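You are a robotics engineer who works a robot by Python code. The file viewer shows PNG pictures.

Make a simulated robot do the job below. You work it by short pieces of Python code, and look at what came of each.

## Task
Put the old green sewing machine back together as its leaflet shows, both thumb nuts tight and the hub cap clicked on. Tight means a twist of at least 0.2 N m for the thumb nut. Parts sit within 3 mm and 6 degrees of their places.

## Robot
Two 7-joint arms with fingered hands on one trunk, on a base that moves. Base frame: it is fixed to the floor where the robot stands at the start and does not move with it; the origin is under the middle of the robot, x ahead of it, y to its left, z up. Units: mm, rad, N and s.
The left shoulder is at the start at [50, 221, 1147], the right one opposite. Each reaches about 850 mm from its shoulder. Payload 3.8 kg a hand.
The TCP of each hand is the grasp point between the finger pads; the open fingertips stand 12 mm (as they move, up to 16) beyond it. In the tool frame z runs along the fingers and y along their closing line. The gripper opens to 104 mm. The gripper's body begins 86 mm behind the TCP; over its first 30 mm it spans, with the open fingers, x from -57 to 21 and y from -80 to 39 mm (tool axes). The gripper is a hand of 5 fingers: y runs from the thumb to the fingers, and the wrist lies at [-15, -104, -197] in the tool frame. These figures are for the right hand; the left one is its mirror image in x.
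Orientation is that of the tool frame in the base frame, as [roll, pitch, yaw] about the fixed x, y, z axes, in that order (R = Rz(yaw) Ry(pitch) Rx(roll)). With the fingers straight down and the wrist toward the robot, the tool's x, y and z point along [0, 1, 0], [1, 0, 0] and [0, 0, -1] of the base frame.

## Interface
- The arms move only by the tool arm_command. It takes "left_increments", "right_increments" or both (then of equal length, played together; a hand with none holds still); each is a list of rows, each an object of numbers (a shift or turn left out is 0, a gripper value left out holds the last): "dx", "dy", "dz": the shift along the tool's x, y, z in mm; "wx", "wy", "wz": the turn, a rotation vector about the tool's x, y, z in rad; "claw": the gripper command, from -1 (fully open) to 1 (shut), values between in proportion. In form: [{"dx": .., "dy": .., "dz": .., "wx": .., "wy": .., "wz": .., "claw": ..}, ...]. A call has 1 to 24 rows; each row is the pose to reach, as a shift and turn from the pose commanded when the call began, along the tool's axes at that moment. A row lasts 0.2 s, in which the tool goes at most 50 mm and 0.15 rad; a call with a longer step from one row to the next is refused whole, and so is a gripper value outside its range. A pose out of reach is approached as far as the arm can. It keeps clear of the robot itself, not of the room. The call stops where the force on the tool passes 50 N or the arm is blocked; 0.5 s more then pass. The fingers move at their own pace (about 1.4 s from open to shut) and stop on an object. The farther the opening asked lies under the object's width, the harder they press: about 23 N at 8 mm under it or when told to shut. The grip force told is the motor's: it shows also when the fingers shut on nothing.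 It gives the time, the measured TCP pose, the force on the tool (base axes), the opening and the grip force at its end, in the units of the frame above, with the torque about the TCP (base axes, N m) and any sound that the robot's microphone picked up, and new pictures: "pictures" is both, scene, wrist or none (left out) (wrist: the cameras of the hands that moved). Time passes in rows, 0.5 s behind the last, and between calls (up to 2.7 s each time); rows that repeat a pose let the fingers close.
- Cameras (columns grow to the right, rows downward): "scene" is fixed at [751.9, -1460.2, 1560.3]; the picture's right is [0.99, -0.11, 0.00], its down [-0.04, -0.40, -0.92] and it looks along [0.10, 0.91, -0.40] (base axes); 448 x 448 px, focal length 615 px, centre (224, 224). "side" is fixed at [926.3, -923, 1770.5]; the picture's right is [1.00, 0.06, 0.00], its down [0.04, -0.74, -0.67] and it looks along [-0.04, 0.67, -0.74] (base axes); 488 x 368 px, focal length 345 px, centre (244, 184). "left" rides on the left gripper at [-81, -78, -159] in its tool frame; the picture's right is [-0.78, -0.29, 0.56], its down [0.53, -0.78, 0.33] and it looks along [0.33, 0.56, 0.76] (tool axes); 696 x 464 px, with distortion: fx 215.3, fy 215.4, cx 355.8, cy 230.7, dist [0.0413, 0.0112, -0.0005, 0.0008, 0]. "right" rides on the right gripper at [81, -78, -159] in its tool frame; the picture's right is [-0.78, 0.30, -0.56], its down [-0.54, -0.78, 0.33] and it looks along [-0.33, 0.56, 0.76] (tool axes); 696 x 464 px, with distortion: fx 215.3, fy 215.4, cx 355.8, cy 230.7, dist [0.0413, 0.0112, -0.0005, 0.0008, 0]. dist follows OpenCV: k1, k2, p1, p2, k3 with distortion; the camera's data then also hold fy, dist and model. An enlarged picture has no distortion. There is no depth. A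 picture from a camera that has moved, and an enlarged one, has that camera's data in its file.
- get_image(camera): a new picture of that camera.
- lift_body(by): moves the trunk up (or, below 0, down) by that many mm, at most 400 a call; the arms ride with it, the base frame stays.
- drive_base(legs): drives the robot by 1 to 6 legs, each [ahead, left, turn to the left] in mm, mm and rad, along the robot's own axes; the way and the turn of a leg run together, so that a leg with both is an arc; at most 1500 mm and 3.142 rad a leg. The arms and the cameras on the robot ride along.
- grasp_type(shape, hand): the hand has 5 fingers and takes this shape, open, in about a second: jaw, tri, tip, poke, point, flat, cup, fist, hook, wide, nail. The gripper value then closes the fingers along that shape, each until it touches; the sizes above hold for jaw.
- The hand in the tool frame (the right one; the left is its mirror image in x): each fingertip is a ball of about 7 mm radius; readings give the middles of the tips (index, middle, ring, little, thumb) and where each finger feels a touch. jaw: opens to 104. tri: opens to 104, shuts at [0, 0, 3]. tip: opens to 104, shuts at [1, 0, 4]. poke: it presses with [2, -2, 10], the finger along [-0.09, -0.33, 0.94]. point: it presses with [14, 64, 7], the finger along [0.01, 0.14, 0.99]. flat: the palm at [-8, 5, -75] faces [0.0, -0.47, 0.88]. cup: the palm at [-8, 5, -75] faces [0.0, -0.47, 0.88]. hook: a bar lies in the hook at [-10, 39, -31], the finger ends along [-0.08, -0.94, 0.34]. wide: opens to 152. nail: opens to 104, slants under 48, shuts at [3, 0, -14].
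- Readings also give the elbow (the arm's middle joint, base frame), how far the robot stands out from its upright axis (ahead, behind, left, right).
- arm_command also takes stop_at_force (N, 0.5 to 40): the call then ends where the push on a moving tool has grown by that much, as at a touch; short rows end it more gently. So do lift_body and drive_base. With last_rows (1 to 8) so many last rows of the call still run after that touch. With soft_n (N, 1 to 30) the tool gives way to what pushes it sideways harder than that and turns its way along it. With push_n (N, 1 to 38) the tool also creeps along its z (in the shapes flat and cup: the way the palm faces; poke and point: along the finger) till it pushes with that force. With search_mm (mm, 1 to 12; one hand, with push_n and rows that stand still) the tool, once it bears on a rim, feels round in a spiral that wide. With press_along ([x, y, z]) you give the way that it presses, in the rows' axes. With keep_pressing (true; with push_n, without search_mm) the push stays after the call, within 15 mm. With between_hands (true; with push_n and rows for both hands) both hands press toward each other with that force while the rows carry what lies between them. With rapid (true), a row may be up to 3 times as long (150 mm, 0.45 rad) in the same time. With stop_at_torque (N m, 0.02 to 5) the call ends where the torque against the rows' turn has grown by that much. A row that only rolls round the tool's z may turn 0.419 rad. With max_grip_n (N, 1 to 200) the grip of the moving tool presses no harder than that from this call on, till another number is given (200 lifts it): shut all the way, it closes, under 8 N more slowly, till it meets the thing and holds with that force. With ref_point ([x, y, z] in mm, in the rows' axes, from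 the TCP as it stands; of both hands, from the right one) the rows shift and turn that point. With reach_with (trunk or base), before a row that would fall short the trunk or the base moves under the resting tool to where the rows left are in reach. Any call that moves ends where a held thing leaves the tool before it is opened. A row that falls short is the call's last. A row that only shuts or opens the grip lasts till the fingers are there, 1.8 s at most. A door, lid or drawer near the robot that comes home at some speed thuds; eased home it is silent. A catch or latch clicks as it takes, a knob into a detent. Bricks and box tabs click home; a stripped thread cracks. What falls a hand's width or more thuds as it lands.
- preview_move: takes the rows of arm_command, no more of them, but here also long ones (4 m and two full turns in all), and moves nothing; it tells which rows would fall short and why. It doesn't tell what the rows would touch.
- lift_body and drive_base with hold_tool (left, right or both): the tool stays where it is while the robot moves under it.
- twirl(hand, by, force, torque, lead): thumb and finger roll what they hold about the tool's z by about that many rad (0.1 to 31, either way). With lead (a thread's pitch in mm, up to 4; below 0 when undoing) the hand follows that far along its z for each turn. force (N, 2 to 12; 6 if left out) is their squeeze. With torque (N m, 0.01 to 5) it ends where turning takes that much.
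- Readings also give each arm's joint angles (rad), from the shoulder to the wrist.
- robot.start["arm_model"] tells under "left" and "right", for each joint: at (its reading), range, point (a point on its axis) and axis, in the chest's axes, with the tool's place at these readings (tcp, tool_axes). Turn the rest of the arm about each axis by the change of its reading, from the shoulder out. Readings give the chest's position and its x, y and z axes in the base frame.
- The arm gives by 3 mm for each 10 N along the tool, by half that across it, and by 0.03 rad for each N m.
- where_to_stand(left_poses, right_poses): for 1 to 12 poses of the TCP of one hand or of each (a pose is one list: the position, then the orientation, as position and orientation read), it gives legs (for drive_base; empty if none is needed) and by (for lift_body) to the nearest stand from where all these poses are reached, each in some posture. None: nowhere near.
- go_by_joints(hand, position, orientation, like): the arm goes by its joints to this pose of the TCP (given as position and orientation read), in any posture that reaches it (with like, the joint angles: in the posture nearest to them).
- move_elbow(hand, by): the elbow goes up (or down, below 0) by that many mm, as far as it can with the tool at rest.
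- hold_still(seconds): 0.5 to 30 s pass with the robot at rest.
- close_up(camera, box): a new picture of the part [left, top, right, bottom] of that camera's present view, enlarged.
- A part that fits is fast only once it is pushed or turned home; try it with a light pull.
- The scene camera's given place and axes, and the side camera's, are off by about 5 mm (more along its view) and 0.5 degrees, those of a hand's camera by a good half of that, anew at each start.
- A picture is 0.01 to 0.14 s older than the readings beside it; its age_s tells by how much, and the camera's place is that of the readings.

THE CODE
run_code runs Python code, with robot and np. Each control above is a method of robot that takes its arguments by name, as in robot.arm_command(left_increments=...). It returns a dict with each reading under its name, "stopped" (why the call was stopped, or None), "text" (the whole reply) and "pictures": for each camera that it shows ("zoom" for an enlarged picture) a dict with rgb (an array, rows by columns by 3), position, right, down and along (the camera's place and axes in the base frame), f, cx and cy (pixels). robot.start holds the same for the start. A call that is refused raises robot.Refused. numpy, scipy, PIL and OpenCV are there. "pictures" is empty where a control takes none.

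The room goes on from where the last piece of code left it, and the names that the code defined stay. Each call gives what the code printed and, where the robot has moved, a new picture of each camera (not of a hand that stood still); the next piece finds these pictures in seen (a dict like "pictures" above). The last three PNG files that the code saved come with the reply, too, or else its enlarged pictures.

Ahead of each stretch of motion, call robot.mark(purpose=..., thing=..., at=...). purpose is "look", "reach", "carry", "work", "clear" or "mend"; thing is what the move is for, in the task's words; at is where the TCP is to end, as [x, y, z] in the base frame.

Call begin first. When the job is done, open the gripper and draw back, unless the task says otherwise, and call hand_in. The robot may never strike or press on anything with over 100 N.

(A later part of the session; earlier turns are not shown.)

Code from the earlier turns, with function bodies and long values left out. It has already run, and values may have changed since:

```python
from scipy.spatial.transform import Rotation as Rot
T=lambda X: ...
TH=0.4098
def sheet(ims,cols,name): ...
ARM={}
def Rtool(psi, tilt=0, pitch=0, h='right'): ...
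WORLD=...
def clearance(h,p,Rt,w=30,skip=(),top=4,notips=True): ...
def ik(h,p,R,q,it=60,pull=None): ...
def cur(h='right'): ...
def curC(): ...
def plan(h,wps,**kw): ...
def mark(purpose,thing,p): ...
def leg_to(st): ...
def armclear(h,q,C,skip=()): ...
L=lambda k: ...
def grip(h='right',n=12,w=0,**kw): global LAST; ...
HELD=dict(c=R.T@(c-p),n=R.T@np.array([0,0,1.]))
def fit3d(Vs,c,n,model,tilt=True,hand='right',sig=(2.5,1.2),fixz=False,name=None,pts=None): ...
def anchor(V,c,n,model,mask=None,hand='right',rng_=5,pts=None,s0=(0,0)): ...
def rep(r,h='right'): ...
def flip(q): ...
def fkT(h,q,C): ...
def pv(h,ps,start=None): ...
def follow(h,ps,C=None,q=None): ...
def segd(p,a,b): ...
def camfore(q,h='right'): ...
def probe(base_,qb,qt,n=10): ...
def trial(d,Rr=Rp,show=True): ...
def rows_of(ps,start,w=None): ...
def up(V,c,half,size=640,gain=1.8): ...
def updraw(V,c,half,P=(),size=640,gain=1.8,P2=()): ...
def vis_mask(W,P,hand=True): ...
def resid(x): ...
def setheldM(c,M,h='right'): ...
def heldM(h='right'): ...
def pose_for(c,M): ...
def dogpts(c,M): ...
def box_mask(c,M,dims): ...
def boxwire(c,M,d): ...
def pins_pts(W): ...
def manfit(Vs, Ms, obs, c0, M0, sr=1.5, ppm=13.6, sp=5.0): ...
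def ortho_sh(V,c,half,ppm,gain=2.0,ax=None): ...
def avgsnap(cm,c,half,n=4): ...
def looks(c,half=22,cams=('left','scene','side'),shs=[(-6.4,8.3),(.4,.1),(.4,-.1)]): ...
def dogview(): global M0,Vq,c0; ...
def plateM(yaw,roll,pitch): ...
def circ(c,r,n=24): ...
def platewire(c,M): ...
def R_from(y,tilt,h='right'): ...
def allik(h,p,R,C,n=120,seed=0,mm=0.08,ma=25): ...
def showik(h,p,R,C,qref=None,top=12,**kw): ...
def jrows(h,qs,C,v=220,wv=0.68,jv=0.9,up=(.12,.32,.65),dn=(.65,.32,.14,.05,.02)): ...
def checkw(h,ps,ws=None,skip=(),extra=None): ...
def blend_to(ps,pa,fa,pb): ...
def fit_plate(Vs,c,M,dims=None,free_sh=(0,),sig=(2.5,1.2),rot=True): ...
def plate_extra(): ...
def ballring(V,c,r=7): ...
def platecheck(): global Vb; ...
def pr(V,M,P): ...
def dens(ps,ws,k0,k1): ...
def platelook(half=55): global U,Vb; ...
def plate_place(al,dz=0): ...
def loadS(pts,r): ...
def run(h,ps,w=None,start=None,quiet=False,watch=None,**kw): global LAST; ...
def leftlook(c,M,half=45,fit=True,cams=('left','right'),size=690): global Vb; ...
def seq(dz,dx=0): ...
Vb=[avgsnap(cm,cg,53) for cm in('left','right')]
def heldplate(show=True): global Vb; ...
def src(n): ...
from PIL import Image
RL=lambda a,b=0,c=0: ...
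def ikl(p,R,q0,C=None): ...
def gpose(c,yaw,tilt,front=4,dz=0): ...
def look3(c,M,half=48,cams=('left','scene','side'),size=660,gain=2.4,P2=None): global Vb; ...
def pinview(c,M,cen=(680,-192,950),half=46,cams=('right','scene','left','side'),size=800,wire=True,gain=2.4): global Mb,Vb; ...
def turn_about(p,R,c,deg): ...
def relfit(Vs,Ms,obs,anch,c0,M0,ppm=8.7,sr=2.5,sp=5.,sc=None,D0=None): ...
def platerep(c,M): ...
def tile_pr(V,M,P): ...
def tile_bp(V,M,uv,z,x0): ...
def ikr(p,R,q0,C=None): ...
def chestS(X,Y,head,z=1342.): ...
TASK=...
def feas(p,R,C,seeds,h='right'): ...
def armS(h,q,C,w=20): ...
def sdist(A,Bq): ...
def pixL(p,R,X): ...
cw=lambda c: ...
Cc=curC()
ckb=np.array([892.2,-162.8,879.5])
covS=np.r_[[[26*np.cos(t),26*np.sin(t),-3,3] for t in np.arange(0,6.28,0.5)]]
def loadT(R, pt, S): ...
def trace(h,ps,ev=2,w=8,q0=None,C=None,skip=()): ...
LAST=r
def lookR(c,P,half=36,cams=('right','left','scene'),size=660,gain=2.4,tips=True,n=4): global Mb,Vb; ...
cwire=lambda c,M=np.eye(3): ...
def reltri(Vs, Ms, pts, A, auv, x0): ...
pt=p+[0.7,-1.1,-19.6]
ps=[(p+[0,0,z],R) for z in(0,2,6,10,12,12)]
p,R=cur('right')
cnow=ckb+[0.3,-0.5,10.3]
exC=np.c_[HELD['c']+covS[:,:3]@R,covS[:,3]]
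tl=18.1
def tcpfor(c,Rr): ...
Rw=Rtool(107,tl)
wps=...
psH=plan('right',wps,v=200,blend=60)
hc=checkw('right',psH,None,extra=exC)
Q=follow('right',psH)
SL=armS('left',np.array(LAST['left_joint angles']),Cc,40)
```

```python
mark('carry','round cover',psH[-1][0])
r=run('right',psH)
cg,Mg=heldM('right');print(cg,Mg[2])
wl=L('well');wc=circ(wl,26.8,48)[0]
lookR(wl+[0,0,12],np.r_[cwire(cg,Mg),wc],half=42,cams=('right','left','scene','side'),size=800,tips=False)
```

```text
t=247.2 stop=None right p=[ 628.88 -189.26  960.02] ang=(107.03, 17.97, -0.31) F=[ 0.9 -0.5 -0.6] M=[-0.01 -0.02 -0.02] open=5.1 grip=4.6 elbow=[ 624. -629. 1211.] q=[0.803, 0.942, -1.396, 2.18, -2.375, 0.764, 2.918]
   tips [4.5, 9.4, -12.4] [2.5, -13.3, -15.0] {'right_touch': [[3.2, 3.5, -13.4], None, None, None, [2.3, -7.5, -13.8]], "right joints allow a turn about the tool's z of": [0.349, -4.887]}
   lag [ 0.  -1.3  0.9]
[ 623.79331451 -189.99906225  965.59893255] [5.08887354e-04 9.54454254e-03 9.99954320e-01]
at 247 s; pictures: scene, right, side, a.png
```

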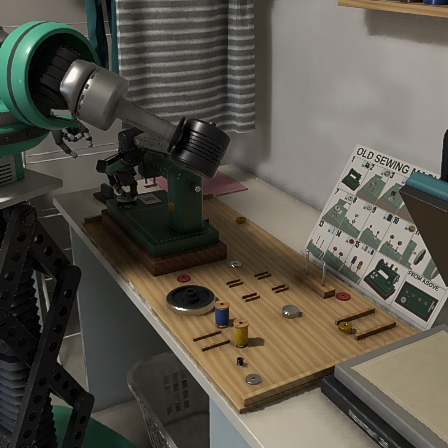

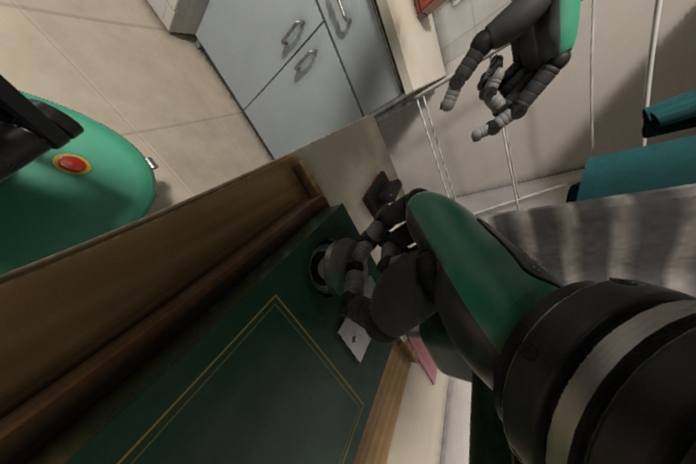

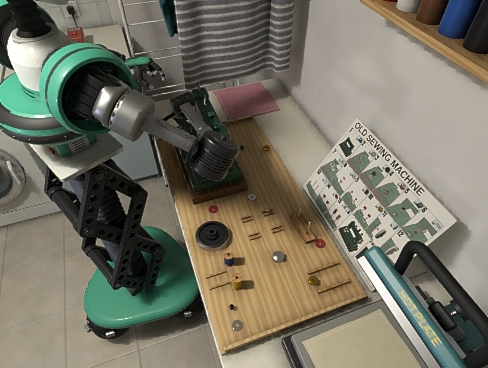

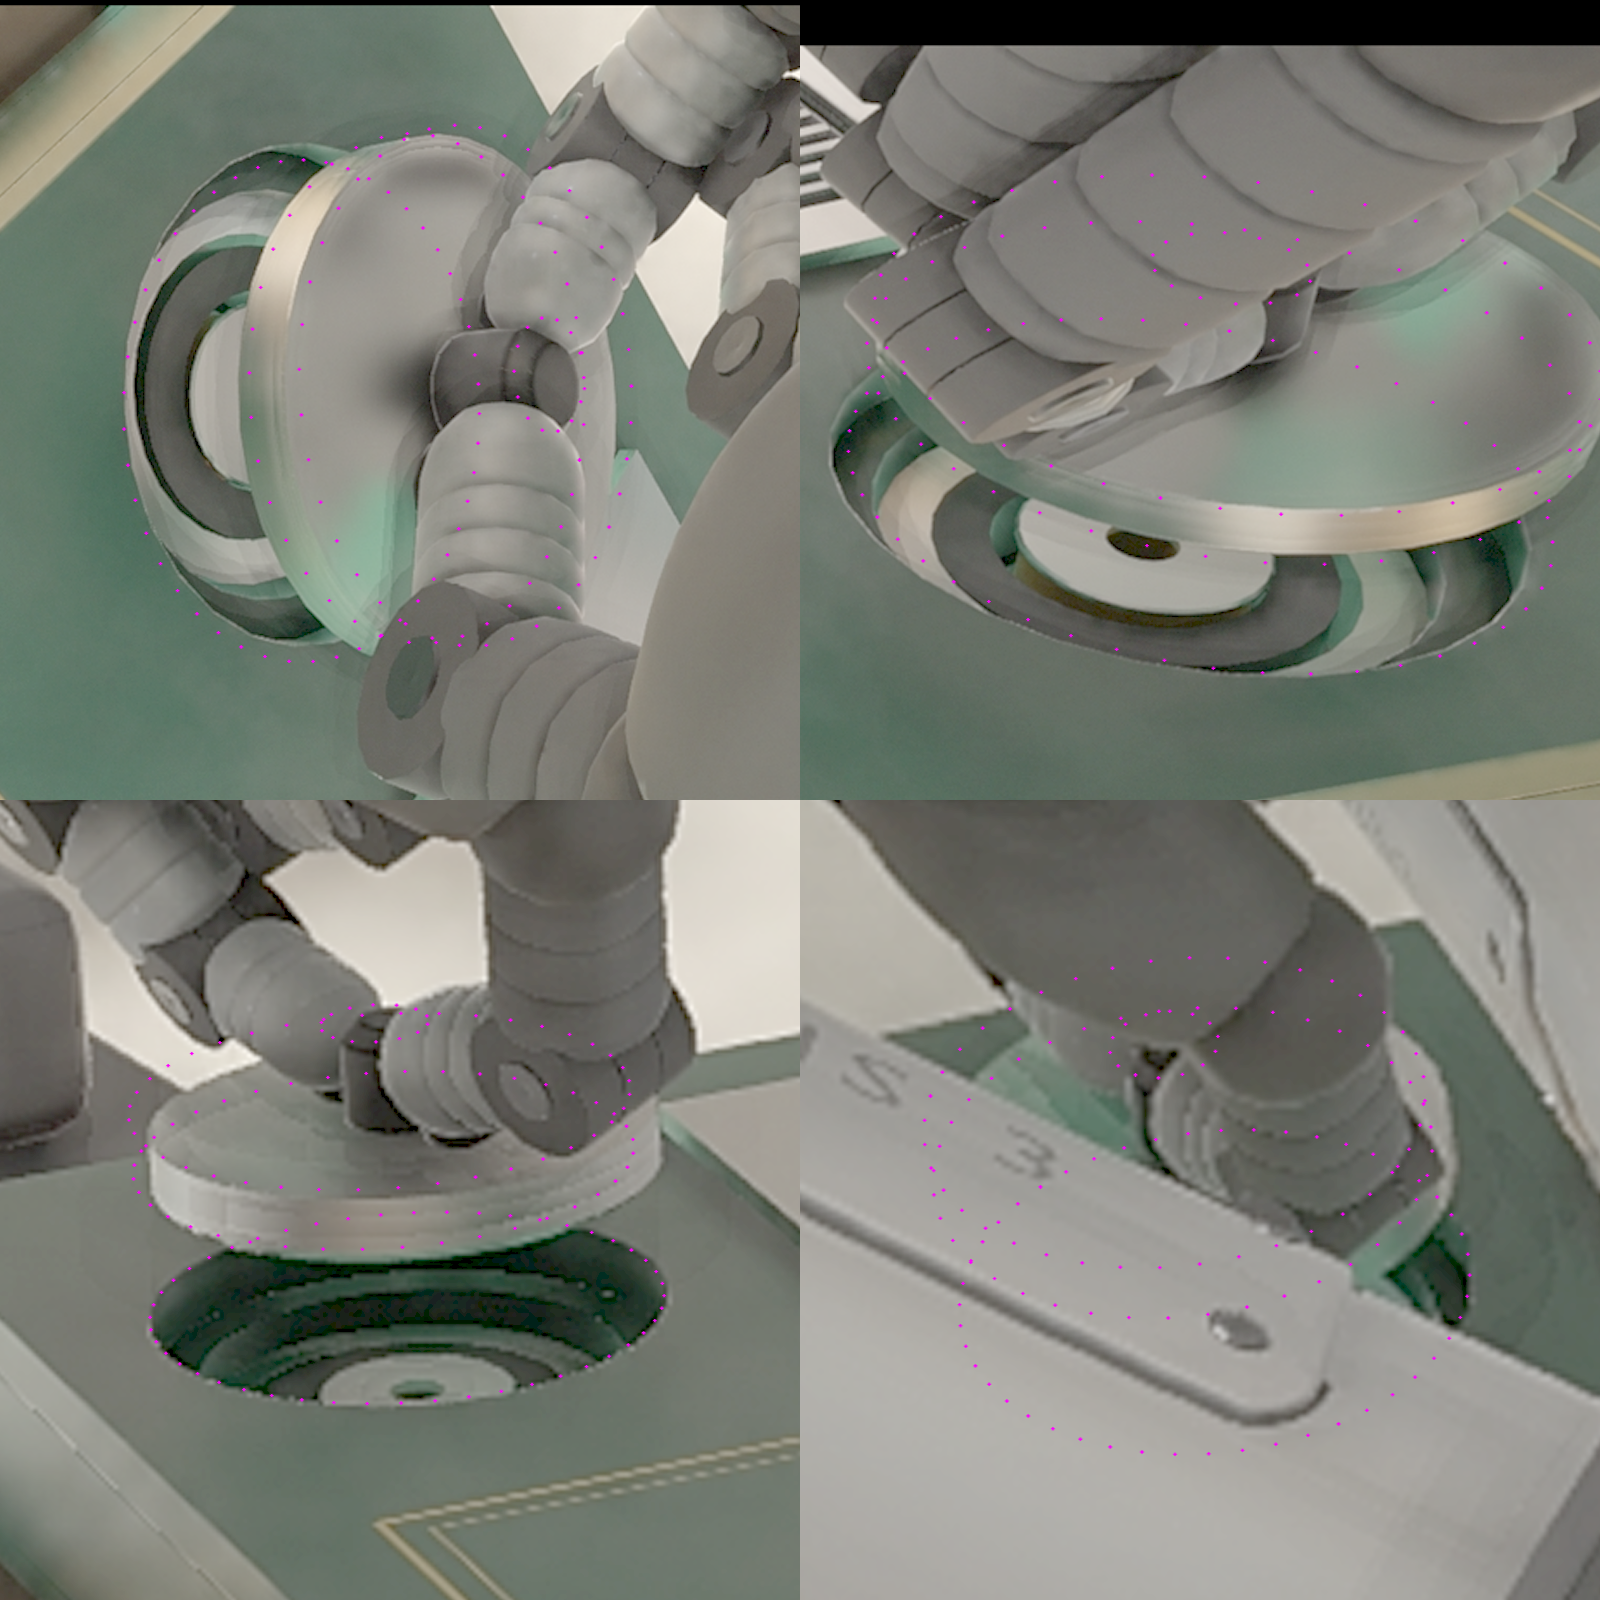

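```python
def discmask(cc,r,hs):
    def m(W,P):
        o=T(W['position']);ok=np.ones(len(P),bool)
        for z in hs:
            s=(cc[2]+z-P[:,2])/(o[2]-P[:,2]);X=P+(o-P)*s[:,None];ok&=np.linalg.norm(X[:,:2]-cc[:2],axis=1)>r
        return ok
    return m
def coverfit(c0,name='a.png',rw=26.8,rc=26.1):
    for V in Vb[:3]: print(V['cam'],anchor(V,wl,np.array([0,0,1.]),[(rw,0,'hole')],mask=discmask(c0,rc+1.5,(0,-3,-6.6)),hand='right',rng_=14 if V['cam']!='scene' else 2).round(1),end=' ')
    c,n,ims=fit3d(Vb[:3],c0,np.array([0,0,1.]),[(rc,0,'top'),(rc,-6.5,'bot')],sig=(4,2.5,1.2))
    print('\ncover',c.round(2),n.round(3),'bottom centre - well',(c-6.5*n-wl).round(2));sheet([Image.fromarray(i) if isinstance(i,np.ndarray) else i for i in ims],3,name) if False else sheet(ims,3,name);return c,n
cc1,nn1=coverfit(np.array([625.8,-190.8,964.3]))
```

```text
right [  1.4 -10. ] left [-8.7  1.3] scene [0.4 0.1] 
cover [ 624.92 -193.32  964.9 ] [0.004 0.042 0.999] bottom centre - well [ 0.2  -1.85 15.67]
at 247 s; pictures: none, as the robot has not moved
```

```python
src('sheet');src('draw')
c,n,ims=fit3d(Vb[:3],cc1,nn1,[(26.1,0,'top'),(26.1,-6.5,'bot')],sig=(1.5,1.1),name='b.png');print(c,n)
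```

```text
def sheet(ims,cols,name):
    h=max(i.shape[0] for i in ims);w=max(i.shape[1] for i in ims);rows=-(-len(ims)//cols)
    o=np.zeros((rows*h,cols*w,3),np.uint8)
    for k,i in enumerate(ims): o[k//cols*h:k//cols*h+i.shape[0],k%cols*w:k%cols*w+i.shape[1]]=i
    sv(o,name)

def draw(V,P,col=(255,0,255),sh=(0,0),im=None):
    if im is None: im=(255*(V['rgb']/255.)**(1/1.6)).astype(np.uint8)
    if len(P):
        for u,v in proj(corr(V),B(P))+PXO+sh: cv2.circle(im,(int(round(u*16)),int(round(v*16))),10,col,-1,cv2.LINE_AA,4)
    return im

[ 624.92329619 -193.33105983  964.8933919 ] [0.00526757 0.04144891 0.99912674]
at 247 s; pictures: b.png
```

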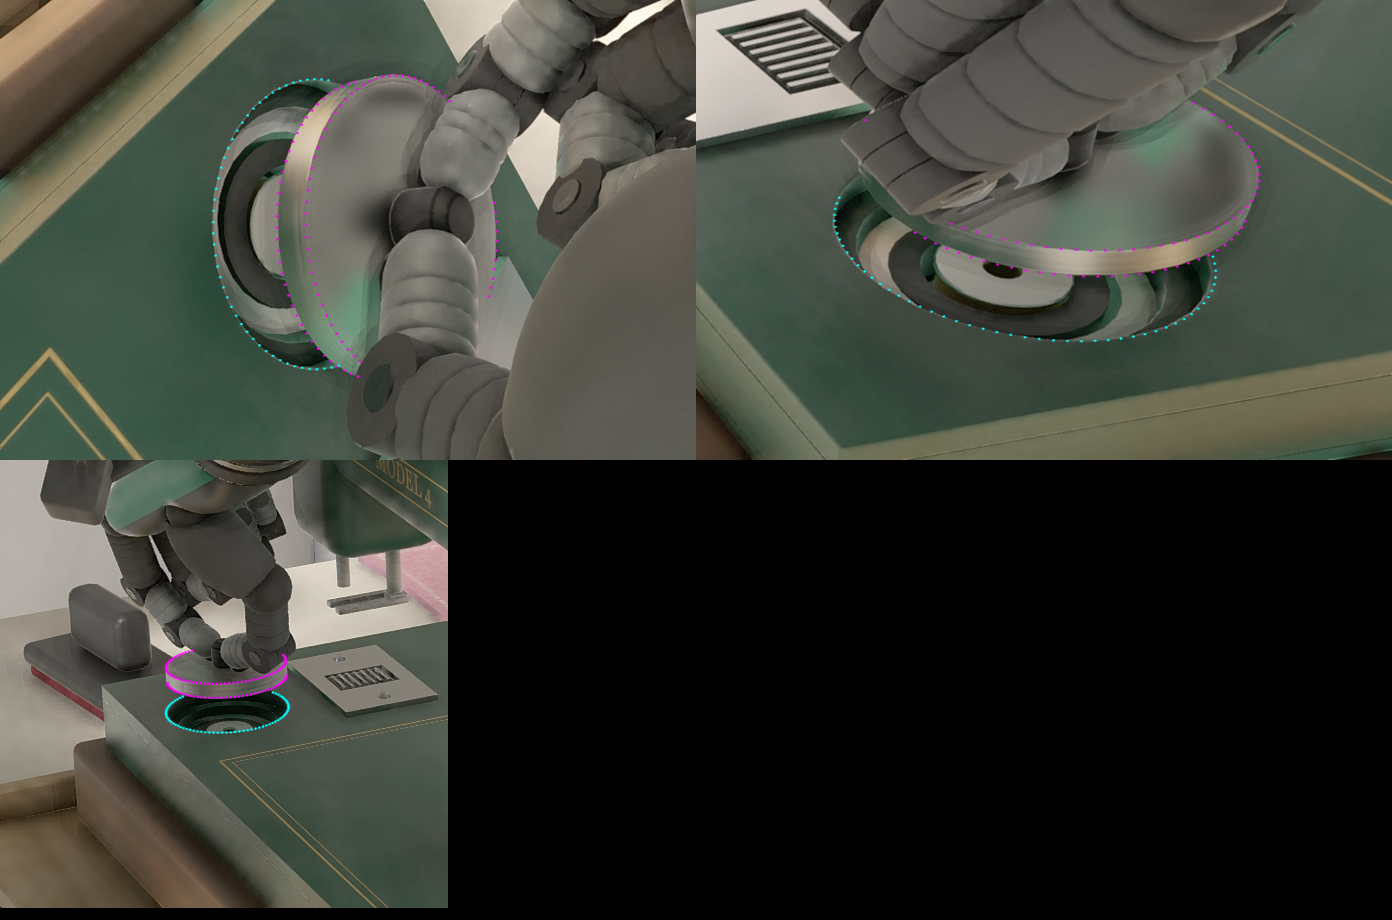

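```python
def move_part(h,c,cnew,rv=(0,0,0)):
    p,R=cur(h);Q=Rot.from_rotvec(np.radians(rv)).as_matrix();return np.array(cnew,float)+Q@(p-c),Q@R
cb=cc1-6.5*nn1
p1,R1=move_part('right',cb,wl+[0,0,2.8],(2.2,-0.2,0))
print(clearance('right',p1+[0,0,-9.3],R1,18,top=3,skip=('bed','plate')))
ps=plan('right',[(p1,R1)],v=45)
mark('carry','round cover',p1)
r=run('right',ps,stop_at_force=3)
lookR(wl+[0,0,6],wc,half=42,cams=('right','left','scene'),tips=False)
def coverfit(c0,name='a.png',rw=26.8,rc=26.1,n0=(0,0,1.),anch=True):
    if anch:
        for V in Vb[:3]: print(V['cam'],anchor(V,wl,np.array([0,0,1.]),[(rw,0,'hole')],mask=discmask(c0,rc+1.0,(0,-3,-6.6)),hand='right',rng_=4 if V['cam']!='scene' else 1,s0=SH0[V['cam']]).round(1),end=' ')
    c,n,ims=fit3d(Vb[:3],c0,np.array(n0),[(rc,0,'top'),(rc,-6.5,'bot')],sig=(3,2,1.2),name=name)
    print('\ncover',c.round(2),n.round(3),'bottom centre - well',(c-6.5*n-wl).round(2));return c,n
SH0={'right':(1.4,-10),'left':(-8.7,1.3),'scene':(0.4,0.1)}
cc2,nn2=coverfit(wl+[0,0,9.3],'b.png')
```

```text
[('wrist/arm', 12.0), ('little/head', 15.5), ('flange/arm', 18.7)]
t=248.5 stop=None right p=[ 627.83 -187.62  947.84] ang=(107.05, 19.05, 2.02) F=[-0.2 -1.1 -0.6] M=[ 0.   -0.02  0.  ] open=5.1 grip=4.6 elbow=[ 602. -637. 1186.] q=[0.628, 0.929, -1.258, 2.159, -2.41, 0.738, 2.836]
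   tips [4.5, 9.4, -12.4] [2.5, -13.3, -15.0] {'right_touch': [[2.6, 4.4, -12.6], None, None, None, [2.7, -8.0, -13.5]], "right joints allow a turn about the tool's z of": [0.349, -4.887]}
   lag [ 0.9 -1.   0.5]
right [ -4.7 -10.1] left [-12.9   0.6] scene [0.2 0.7] 
cover [ 624.41 -191.29  953.23] [-0.016  0.005  1.   ] bottom centre - well [-0.17  0.43  3.99]
at 248 s; pictures: scene, right, side, a.png, b.png
```

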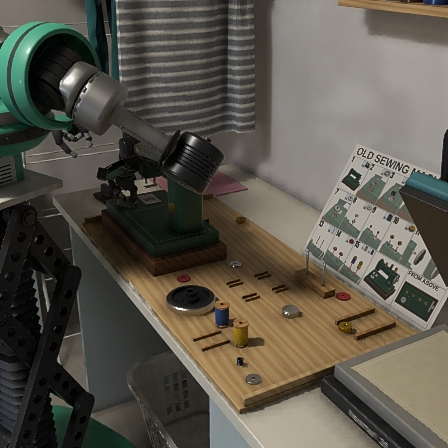

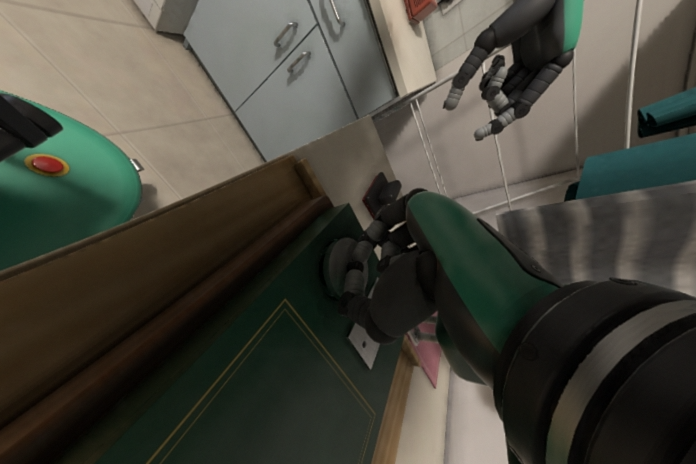

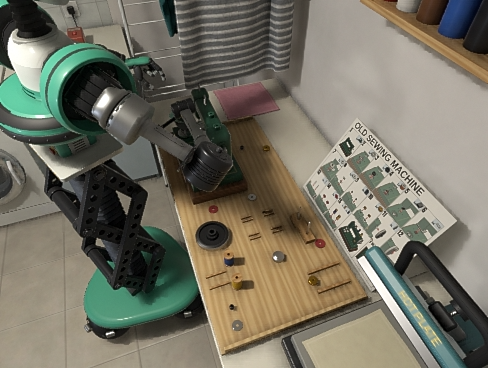

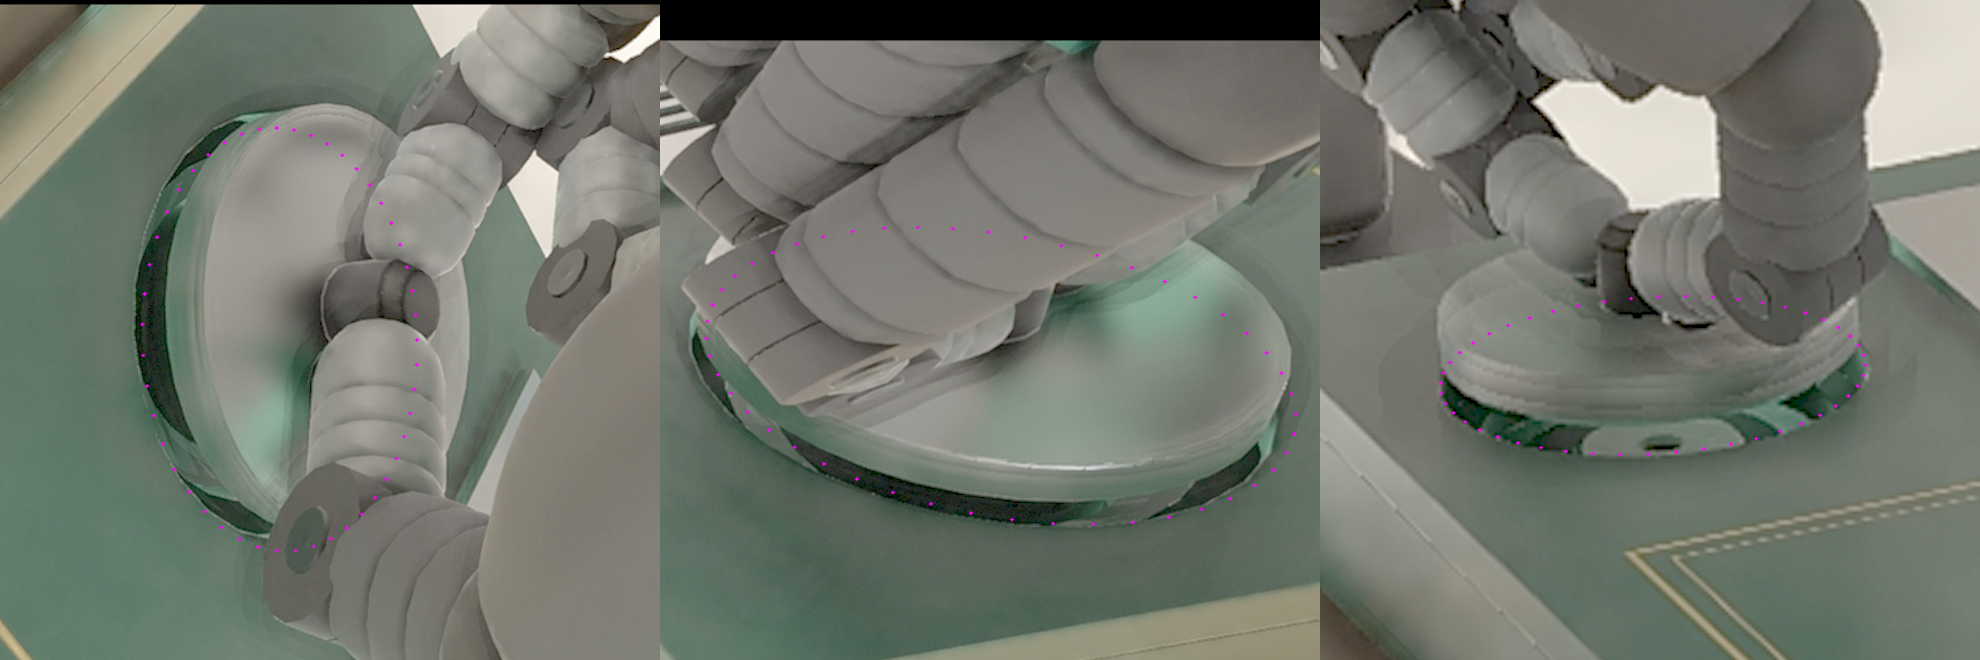

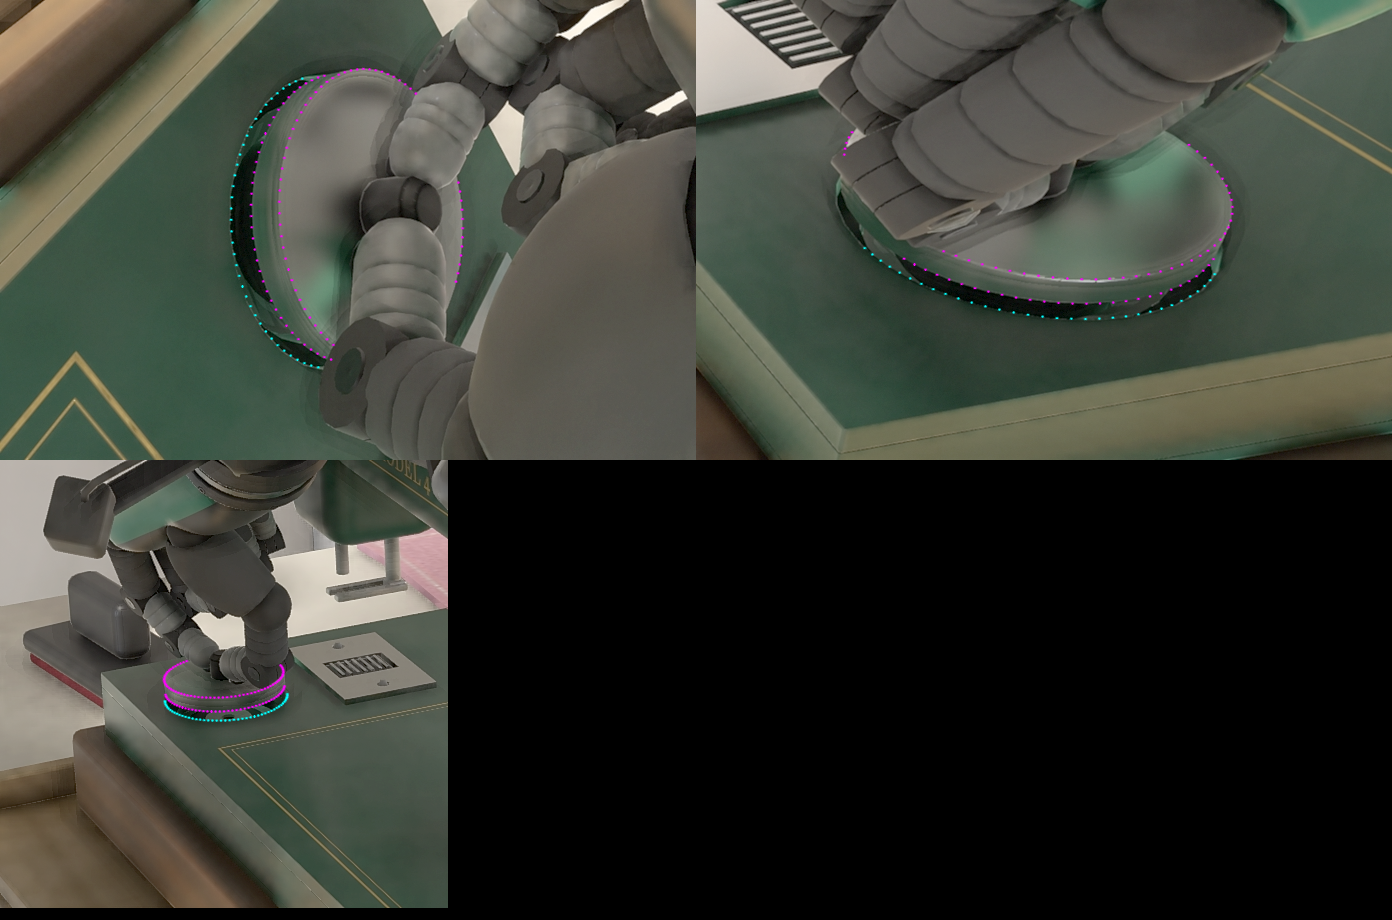

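```python
p,R=cur('right');print(p,LAST['clock'])
pt=p+[0.15,-0.4,-11.0]
ps=[(p+np.array([0.15,-0.4,-z]),R) for z in(1.5,3.5,6,8.2,9.8,10.7,11.2)]
mark('carry','round cover',pt)
r=run('right',ps,stop_at_force=3)
lookR(wl+[0,0,3],wc,half=42,cams=('right','left','scene'),tips=False)
```

```text
[ 627.8316724  -187.61812142  947.84416943] 248.5
t=250.0 stop=None right p=[ 629.39 -188.42  937.32] ang=(107.05, 19.03, 1.96) F=[-0.5 -0.7  3. ] M=[ 0.    0.01 -0.01] open=5.9 grip=4.9 elbow=[ 588. -636. 1169.] q=[0.496, 0.895, -1.138, 2.136, -2.416, 0.763, 2.751]
   tips [4.5, 9.4, -12.4] [2.5, -13.3, -15.0] {'right_touch': [[2.7, 4.0, -11.2], None, None, None, [1.0, -7.4, -13.9]], "right joints allow a turn about the tool's z of": [0.349, -4.887]}
   lag [-0.5 -0.5 -0.4]
at 250 s; pictures: scene, right, side, a.png
```

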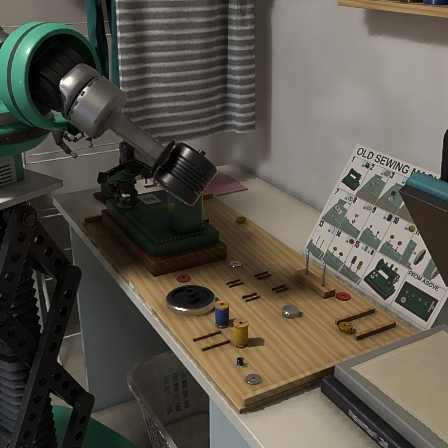

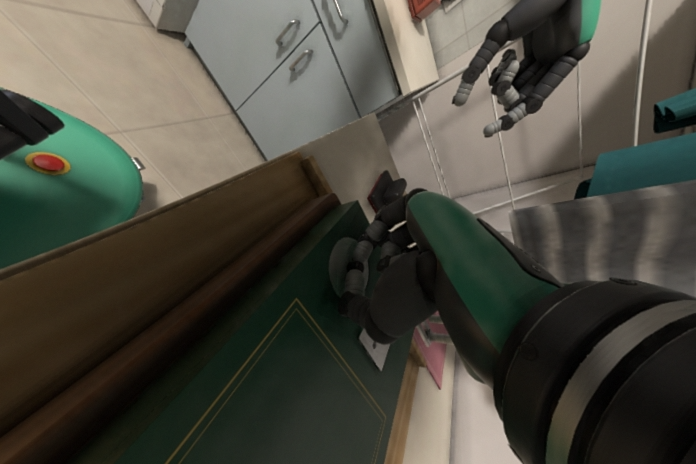

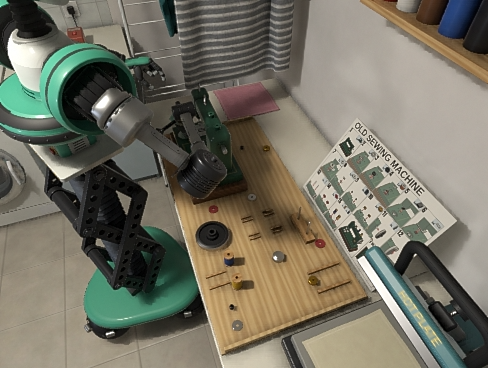

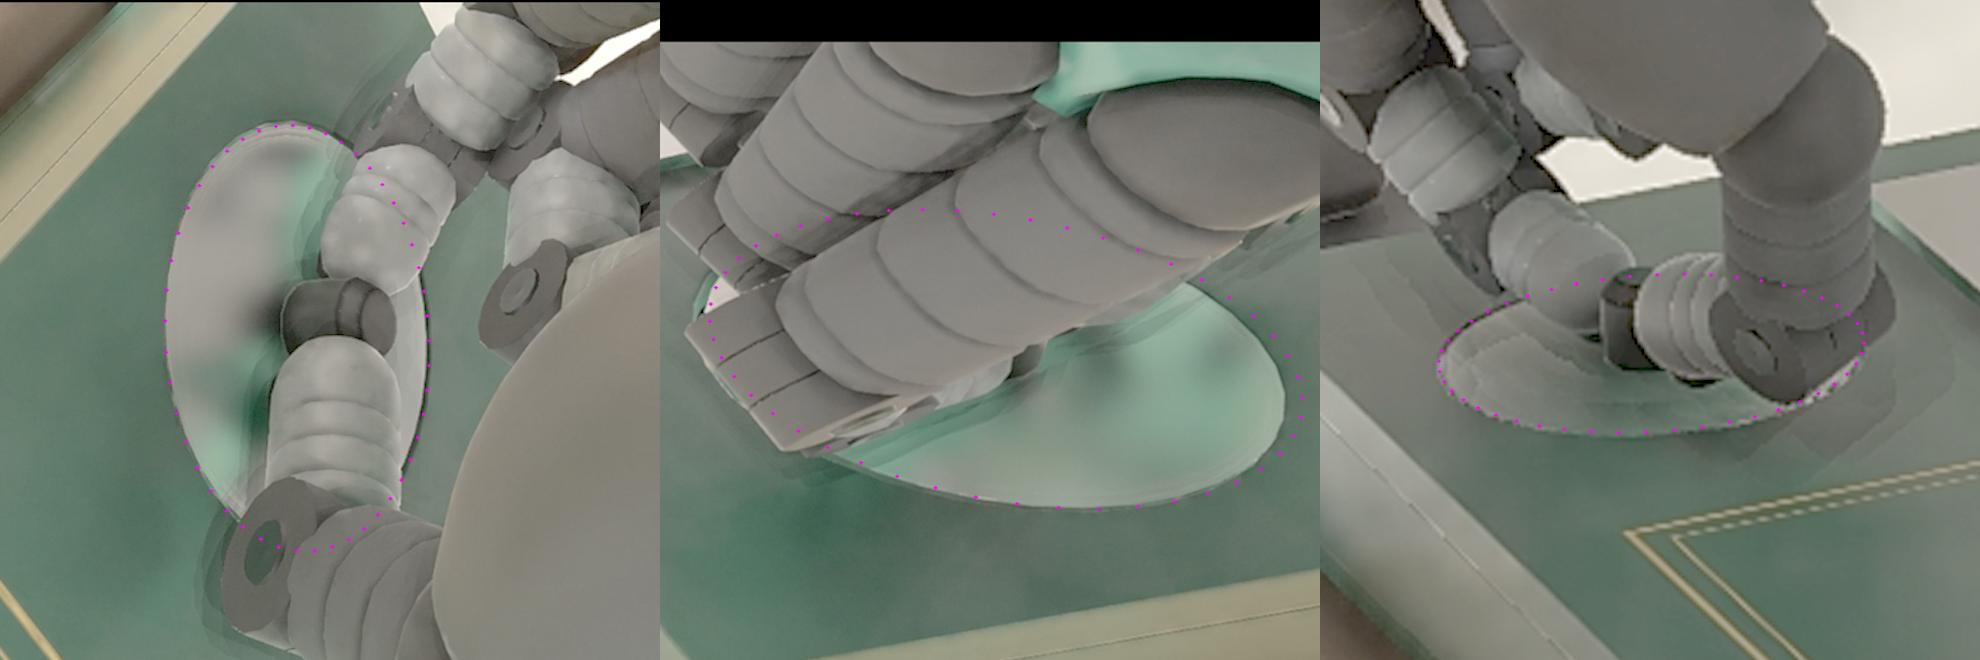

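```python
WORLD['knob']=([619,-197.5,942.7],[630.5,-186,953],0)
Cc=curC()
seedsF=[flip(np.array(s,float)) for s in([1.3,0.9,-1.5,1.9,-1.6,0.9,2.9],[1.1,0.6,-1.5,1.2,-1.5,0.6,2.6],[1.6,0.7,-1.8,1.9,-1.7,1.3,-1.5],[0.7,0.9,-1.2,1.8,-1.2,1.0,-1.2],[1.2,1.3,-1.3,1.5,-1.0,1.0,-2.2])]
print(np.round(seedsF,2))
def feasF(p,R,C,seeds=None):
    lim=ARM['right']['lim']
    for s in seeds or seedsF:
        q,ok=ik('right',C[1].T@(np.array(p,float)-C[0]),C[1].T@R,s,it=40)
        if ok and q[5]<0 and np.minimum(q-lim[:,0],lim[:,1]-q).min()>0.15 and armclear('right',q,C)[0]>22: return q
for st in(None,(300,-400,25),(300,-520,15)):
    C=Cc if st is None else chestS(*st);print('STAND',st)
    for k,p in TASK.items():
        qs=[feasF(p,Rtool(psi),C) for psi in range(-90,121,15)]
        print('  %-9s'%k,''.join('#' if q is not None else '.' for q in qs),[None if qs[i] is None else qs[i].round(1).tolist() for i in(6,9,12)])
print('           '+''.join('0' if psi==0 else '9' if abs(psi)==90 else '-' for psi in range(-90,121,15)))
```

```text
[[ 1.3   0.9  -1.5   1.9   1.54 -0.9  -0.24]
 [ 1.1   0.6  -1.5   1.2   1.64 -0.6  -0.54]
 [ 1.6   0.7  -1.8   1.9   1.44 -1.3   1.64]
 [ 0.7   0.9  -1.2   1.8   1.94 -1.    1.94]
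 [ 1.2   1.3  -1.3   1.5   2.14 -1.    0.94]]
STAND None
  stud1     ....########### [[1.9, 0.6, -1.9, 2.2, 1.1, -1.6, 2.0], [1.5, 0.9, -1.5, 2.3, 1.0, -1.3, 1.1], [1.4, 1.0, -1.4, 2.1, 1.5, -1.0, -0.1]]
  stud2     ....##.....#### [None, None, [1.4, 1.2, -1.4, 2.2, 1.6, -0.9, -0.2]]
  boss1_hi  ...........#### [None, None, [1.5, 1.5, -1.3, 2.2, 2.0, -1.2, -0.4]]
  boss2_hi  ...........#### [None, None, [1.5, 1.7, -1.2, 2.3, 2.1, -1.2, -0.6]]
  boss2_lo  ............### [None, None, [1.4, 1.7, -1.4, 2.3, 2.0, -1.0, -0.7]]
  discA     ......######### [[0.8, 1.5, -1.7, 2.0, 0.1, -0.8, 1.9], [0.9, 1.5, -1.8, 1.8, 0.8, -0.1, 0.5], [0.9, 1.4, -1.6, 1.5, 2.4, -0.7, -1.7]]
  discB     ###.....#...... [None, None, None]
  springA   #..........#### [None, None, [1.0, 0.9, -1.5, 1.3, 1.9, -0.7, -1.0]]
  springB   ####.....##.... [None, [1.8, 2.4, -2.4, 1.3, 2.4, -1.0, -1.9], None]
  nutA      .#####.#######. [None, [1.0, 0.9, -1.6, 1.3, 1.1, -0.4, 0.3], [1.0, 0.7, -1.4, 0.8, 2.1, -0.9, -1.4]]
  nutB      #####.......... [None, None, None]
  wheel     .....####.##### [[0.4, 1.9, -1.8, 2.3, -0.7, -0.8, 2.5], None, [1.2, 2.0, -2.2, 1.9, 2.4, -0.7, -2.1]]
  cap       #######......## [[1.4, 1.9, -2.3, 1.6, -0.1, -0.1, 1.8], None, None]
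  pinA      ##############. [[1.2, 1.7, -1.9, 1.7, 0.9, -0.4, 1.0], [1.2, 1.6, -1.8, 1.3, 2.6, -0.6, -1.3], [1.0, 1.3, -1.6, 0.8, 2.5, -1.3, -2.0]]
  feltA     .############## [[0.7, 1.6, -2.0, 2.3, -0.3, -1.0, 2.2], [0.8, 1.7, -1.9, 2.2, -0.8, -0.3, 1.9], [1.0, 1.7, -2.0, 2.0, 2.4, -0.4, -1.8]]
  feltB     #######........ [[0.8, 1.4, -1.7, 1.1, 2.3, -0.1, -0.4], None, None]
  blue      #######..###### [[1.1, 2.2, -2.3, 2.1, -0.8, -0.3, 2.3], [1.6, 2.4, -2.3, 1.8, 2.3, -0.6, -1.5], [1.3, 2.0, -2.2, 1.6, 2.5, -1.0, -2.2]]
  yellow    ######...###### [None, [1.6, 2.4, -2.3, 1.6, 2.4, -0.8, -1.7], [1.4, 2.0, -2.3, 1.3, 2.6, -1.2, -2.4]]
STAND (300, -400, 25)
  stud1     ....########### [[1.8, 0.2, -1.8, 1.8, 1.2, -1.6, 2.0], [1.5, 0.5, -1.5, 2.0, 0.9, -1.3, 1.1], [1.5, 0.6, -1.5, 1.8, 1.5, -1.0, 0.0]]
  stud2     ....########### [[1.8, 0.5, -1.9, 2.0, 1.1, -1.6, 2.1], [1.4, 0.8, -1.5, 2.2, 0.9, -1.3, 1.1], [1.4, 0.9, -1.5, 2.0, 1.5, -1.0, -0.0]]
  boss1_hi  .....########## [[2.0, 0.7, -1.7, 2.2, 1.3, -1.7, 1.9], [1.6, 1.0, -1.4, 2.3, 1.2, -1.4, 1.0], [1.6, 1.1, -1.3, 2.1, 1.7, -1.1, -0.1]]
  boss2_hi  .....#.....#### [None, None, [1.5, 1.3, -1.3, 2.2, 1.9, -1.2, -0.2]]
  boss2_lo  ...........#### [None, None, [1.4, 1.3, -1.4, 2.2, 1.7, -1.0, -0.3]]
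  discA     ......######### [[0.8, 1.2, -1.6, 2.0, 0.2, -1.1, 1.8], [0.8, 1.3, -1.6, 1.9, 0.4, -0.4, 0.9], [0.9, 1.3, -1.6, 1.6, 2.1, -0.5, -1.3]]
  discB     ##.#..........# [None, None, None]
  springA   ...........#### [None, None, [1.0, 0.6, -1.5, 1.2, 1.7, -0.7, -0.8]]
  springB   .####.#...##### [[1.0, 2.1, -2.4, 2.0, -1.3, -0.4, 2.8], None, [1.4, 2.1, -2.4, 1.5, 2.5, -1.0, -2.4]]
  nutA      .......######.. [None, [1.1, 0.6, -1.6, 1.1, 1.0, -0.5, 0.4], [1.1, 0.4, -1.4, 0.5, 2.0, -0.9, -1.3]]
  nutB      #######........ [[1.3, 1.7, -2.2, 1.5, 0.3, -0.1, 1.6], None, None]
  wheel     .........###### [None, [0.8, 1.9, -2.1, 2.3, -0.7, -0.3, 1.8], [1.0, 1.8, -2.0, 2.1, 2.2, -0.4, -1.7]]
  cap       ########.....## [[0.6, 1.7, -1.6, 1.9, -0.2, -0.4, 2.1], None, None]
  pinA      ############### [[1.1, 1.6, -1.7, 1.8, 0.6, -0.6, 1.3], [1.1, 1.6, -1.7, 1.6, 2.0, -0.4, -0.7], [1.0, 1.3, -1.5, 1.2, 2.4, -1.0, -1.7]]
  feltA     ...############ [[0.6, 1.2, -1.7, 2.3, -0.1, -1.3, 2.0], [0.7, 1.5, -1.8, 2.2, -0.3, -0.6, 1.5], [0.8, 1.5, -1.8, 2.1, 1.6, -0.3, -0.9]]
  feltB     ############... [[1.1, 1.4, -1.9, 1.4, 0.6, -0.3, 1.3], [0.7, 1.3, -1.4, 1.0, 2.7, -0.6, -1.5], None]
  blue      ......######### [[0.5, 1.9, -1.8, 2.4, -0.6, -0.7, 2.4], [1.4, 2.3, -2.3, 2.1, 2.0, -0.3, -1.1], [1.2, 2.0, -2.1, 1.9, 2.4, -0.7, -2.0]]
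  yellow    ########.###### [[0.9, 2.1, -2.1, 2.2, -0.8, -0.4, 2.4], [1.5, 2.4, -2.3, 1.9, 2.2, -0.5, -1.5], [1.3, 2.1, -2.2, 1.7, 2.5, -0.9, -2.1]]
STAND (300, -520, 15)
  stud1     ........######. [None, [1.5, -0.1, -1.5, 1.3, 1.0, -1.2, 1.0], [1.5, -0.1, -1.4, 1.1, 1.5, -1.0, -0.2]]
  stud2     .....########## [[1.4, -0.1, -1.5, 1.4, 0.7, -1.8, 1.7], [1.5, 0.2, -1.5, 1.6, 0.9, -1.2, 1.0], [1.4, 0.2, -1.5, 1.4, 1.5, -1.0, -0.1]]
  boss1_hi  .....########## [[1.9, 0.1, -1.7, 1.7, 1.3, -1.6, 1.8], [1.7, 0.4, -1.4, 1.8, 1.2, -1.3, 1.0], [1.6, 0.4, -1.4, 1.7, 1.6, -1.1, -0.1]]
  boss2_hi  .....########## [[2.0, 0.3, -1.7, 1.9, 1.3, -1.6, 1.8], [1.6, 0.6, -1.4, 2.0, 1.2, -1.3, 1.0], [1.6, 0.6, -1.3, 1.8, 1.7, -1.1, -0.1]]
  boss2_lo  ....########### [[1.4, 0.3, -1.4, 2.0, 0.8, -1.8, 1.7], [1.5, 0.6, -1.5, 2.1, 1.0, -1.3, 1.0], [1.4, 0.7, -1.4, 1.9, 1.6, -1.0, -0.1]]
  discA     ......######### [[0.8, 0.7, -1.5, 1.7, 0.2, -1.2, 1.6], [0.9, 0.8, -1.6, 1.7, 0.6, -0.6, 0.8], [1.0, 0.7, -1.6, 1.4, 1.8, -0.6, -0.9]]
  discB     .#######..##### [[0.5, 1.8, -1.8, 2.1, -0.7, -0.6, 2.4], None, [1.1, 1.7, -2.1, 1.7, 2.6, -0.7, -2.2]]
  springA   ............... [None, None, None]
  springB   .########.##### [[0.4, 1.8, -1.7, 2.3, -0.6, -0.7, 2.3], None, [1.0, 1.7, -2.0, 1.9, 2.5, -0.6, -2.1]]
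  nutA      ............... [None, None, None]
  nutB      ########....... [[1.0, 1.4, -1.7, 1.7, 0.5, -0.4, 1.4], None, None]
  wheel     ....###..###### [[0.6, 1.1, -1.7, 2.4, -0.1, -1.4, 1.9], [0.7, 1.3, -1.7, 2.3, -0.0, -0.7, 1.2], [0.9, 1.3, -1.7, 2.1, 1.4, -0.4, -0.6]]
  cap       ############### [[0.8, 1.4, -1.6, 2.0, 0.2, -0.8, 1.6], [0.9, 1.4, -1.7, 1.8, 1.4, -0.2, -0.1], [0.9, 1.2, -1.5, 1.4, 2.2, -0.8, -1.6]]
  pinA      ############### [[1.1, 1.0, -1.5, 1.7, 0.6, -1.0, 1.3], [1.1, 1.1, -1.6, 1.6, 1.4, -0.5, -0.0], [1.1, 0.9, -1.4, 1.1, 2.1, -1.0, -1.4]]
  feltA     ...############ [[0.6, 0.7, -1.6, 2.0, 0.0, -1.5, 1.8], [0.7, 0.9, -1.6, 2.1, 0.1, -0.8, 1.1], [1.0, 0.9, -1.7, 1.9, 1.2, -0.5, -0.3]]
  feltB     ############... [[0.9, 1.1, -1.5, 1.4, 0.6, -0.6, 1.2], [0.9, 1.0, -1.5, 1.1, 2.0, -0.5, -0.8], None]
  blue      ..##.....###### [None, [1.0, 1.7, -2.0, 2.3, 0.2, -0.3, 1.0], [0.9, 1.6, -1.7, 2.1, 2.0, -0.5, -1.3]]
  yellow    .##....######## [None, [1.1, 1.9, -2.0, 2.2, 0.9, -0.1, 0.2], [1.0, 1.7, -1.8, 2.0, 2.3, -0.6, -1.7]]
           9-----0-----9--
at 250 s; pictures: none, as the robot has not moved
```

```python
p,R=cur('right')
psI=plan('right',[(p+[-1,0,16],R),(p+[-28,-8,62],Rtool(104,14))],v=130,blend=12)
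hc=checkw('right',[(p,R)]+psI,[19]*(len(psI)+1),skip=('knob',))
qe=follow('right',psI)[-1];qL=np.array(LAST['left_joint angles'])
st=(300,-400,25);C2=chestS(*st,z=Cc[0][2]);print(Cc[0],C2[0],leg_to(st))
for f in(0,0.25,0.5,0.75,1.0):
    Cf=(Cc[0]+f*(C2[0]-Cc[0]),Cc[1]);pr_,Rr=fkT('right',qe,Cf);pl_,Rl=fkT('left',qL,Cf)
    print(f,pr_.round(),clearance('right',pr_,Rr,19,top=1),armclear('right',qe,Cf),pl_.round(),clearance('left',pl_,Rl,39,top=1),armclear('left',qL,Cf))
print(WORLD['cabinet'],WORLD['table'])
```

```text
9 rows; hand [5, 10, 14, 20, 25, 31, 33, 34, 35] ('thumb/bed', 5.6) arm (28, 'pillar') ikerr 0.0 margin 0.08 end [ 0.56  0.91 -1.07  2.32 -2.35  1.    2.92]
  steps 14 0.028 every row is in reach
[ 272.61290531 -304.09494217 1341.2       ] [ 275.07653586 -411.6220022  1341.2       ] [-42.82662809527141, -97.66351772194102, 0.0021323129985824085]
0 [ 601. -196.  999.] [('little/head', 35.1)] (69, 'pillar') [ 580.   30. 1040.] [('index/clothes', 64.7)] (228, 'clothes')
0.25 [ 602. -223.  999.] [('little/head', 34.5)] (73, 'pillar') [ 581.    3. 1040.] [('tips/towel', 66.4)] (227, 'clothes')
0.5 [ 603. -250.  999.] [('little/head', 36.4)] (76, 'pillar') [ 581.  -24. 1040.] [('tips/towel', 55.5)] (229, 'clothes')
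0.75 [ 603. -277.  999.] [('little/arm', 36.2)] (79, 'pillar') [ 582.  -51. 1040.] [('tips/towel', 53.5)] (232, 'clothes')
1.0 [ 604. -304.  999.] [('little/arm', 35.6)] (82, 'pillar') [ 583.  -78. 1040.] [('tips/towel', 52.9)] (235, 'towel')
(array([-401.2,  529. ,    2.3]), array([ 498.8, 1099. ,  902.3]), 0) (array([  516.8, -1451. ,   802.3]), array([1148.8,  174. ,  860. ]), 0)
at 250 s; pictures: scene, side
```

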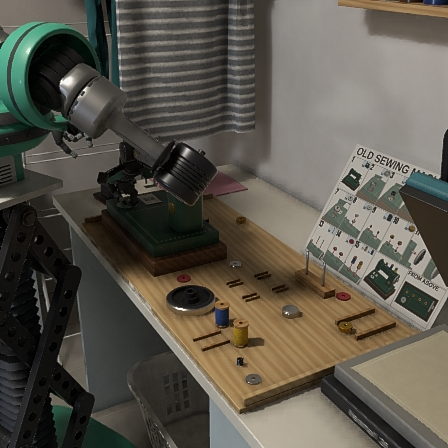

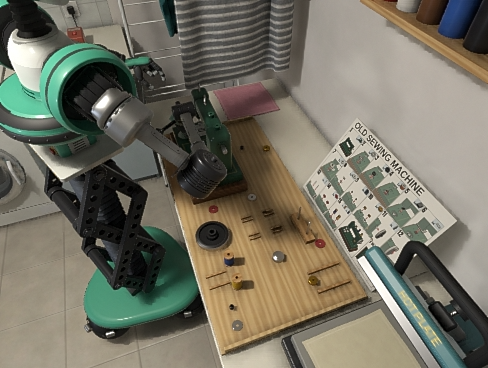

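```python
mark('clear','round cover',psI[-1][0])
r=run('right',[(p,R)]*2+psI,w=21)
if not r['stopped']:
    mark('reach','steel disc',cur('right')[0]+[2,-107,0])
    r=robot.drive_base(legs=[leg_to(st)]);LAST=r;rep(r,'right');rep(r,'left')
    Cc=curC();print(Cc[0],T([r['robot x, y, heading'][0],r['robot x, y, heading'][1],0]),np.degrees(r['robot x, y, heading'][2]-TH))
    lookR(wl+[25,0,3],wc,half=75,cams=('left','scene'),tips=False,size=800)
```

```text
t=253.3 stop=None right p=[ 602.24 -196.65  997.77] ang=(104.04, 14.1, 0.06) F=[-0.2  0.4 -0.1] M=[0.01 0.02 0.02] open=21.8 grip=0.0 elbow=[ 589. -635. 1171.] q=[0.496, 0.894, -1.018, 2.32, -2.354, 1.021, 2.887]
   tips [2.9, 17.3, -15.0] [2.5, -19.1, -14.8] {"right joints allow a turn about the tool's z of": [0.349, -5.236]}
   lag [-1.2 -0.2  1.4]
t=255.3 stop=None right p=[ 602.22 -301.38  998.13] ang=(104.08, 13.9, -0.28) F=[0.5 0.4 1.2] M=[ 0.01 -0.02  0.  ] open=21.8 grip=0.0 elbow=[ 592. -738. 1170.] q=[0.499, 0.89, -1.018, 2.318, -2.347, 1.03, 2.887]
   tips [2.9, 17.3, -15.0] [2.5, -19.1, -14.8] {}
   lag [ 0.8 -1.3  0.8]
t=255.3 stop=None left p=[ 583.8   -74.06 1040.57] ang=(11.79, -22.08, 24.07) F=[ 0.1  0.2 -1. ] M=[-0.02  0.02 -0.02] open=39.0 grip=0.1 elbow=[ 123.   83. 1304.] q=[0.346, 1.499, -0.986, 2.306, -0.349, -0.297, 1.932]
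   tips [0.3, 27.3, 4.3] [0.8, -28.2, 2.9] {}
   lag [-1.6 -2.2  0.5]
[ 274.80426562 -408.73192388 1341.5       ] [ 300.31912131 -397.68284521    0.        ] 24.877827464580342
at 255 s; pictures: scene, right, left, side, a.png
```

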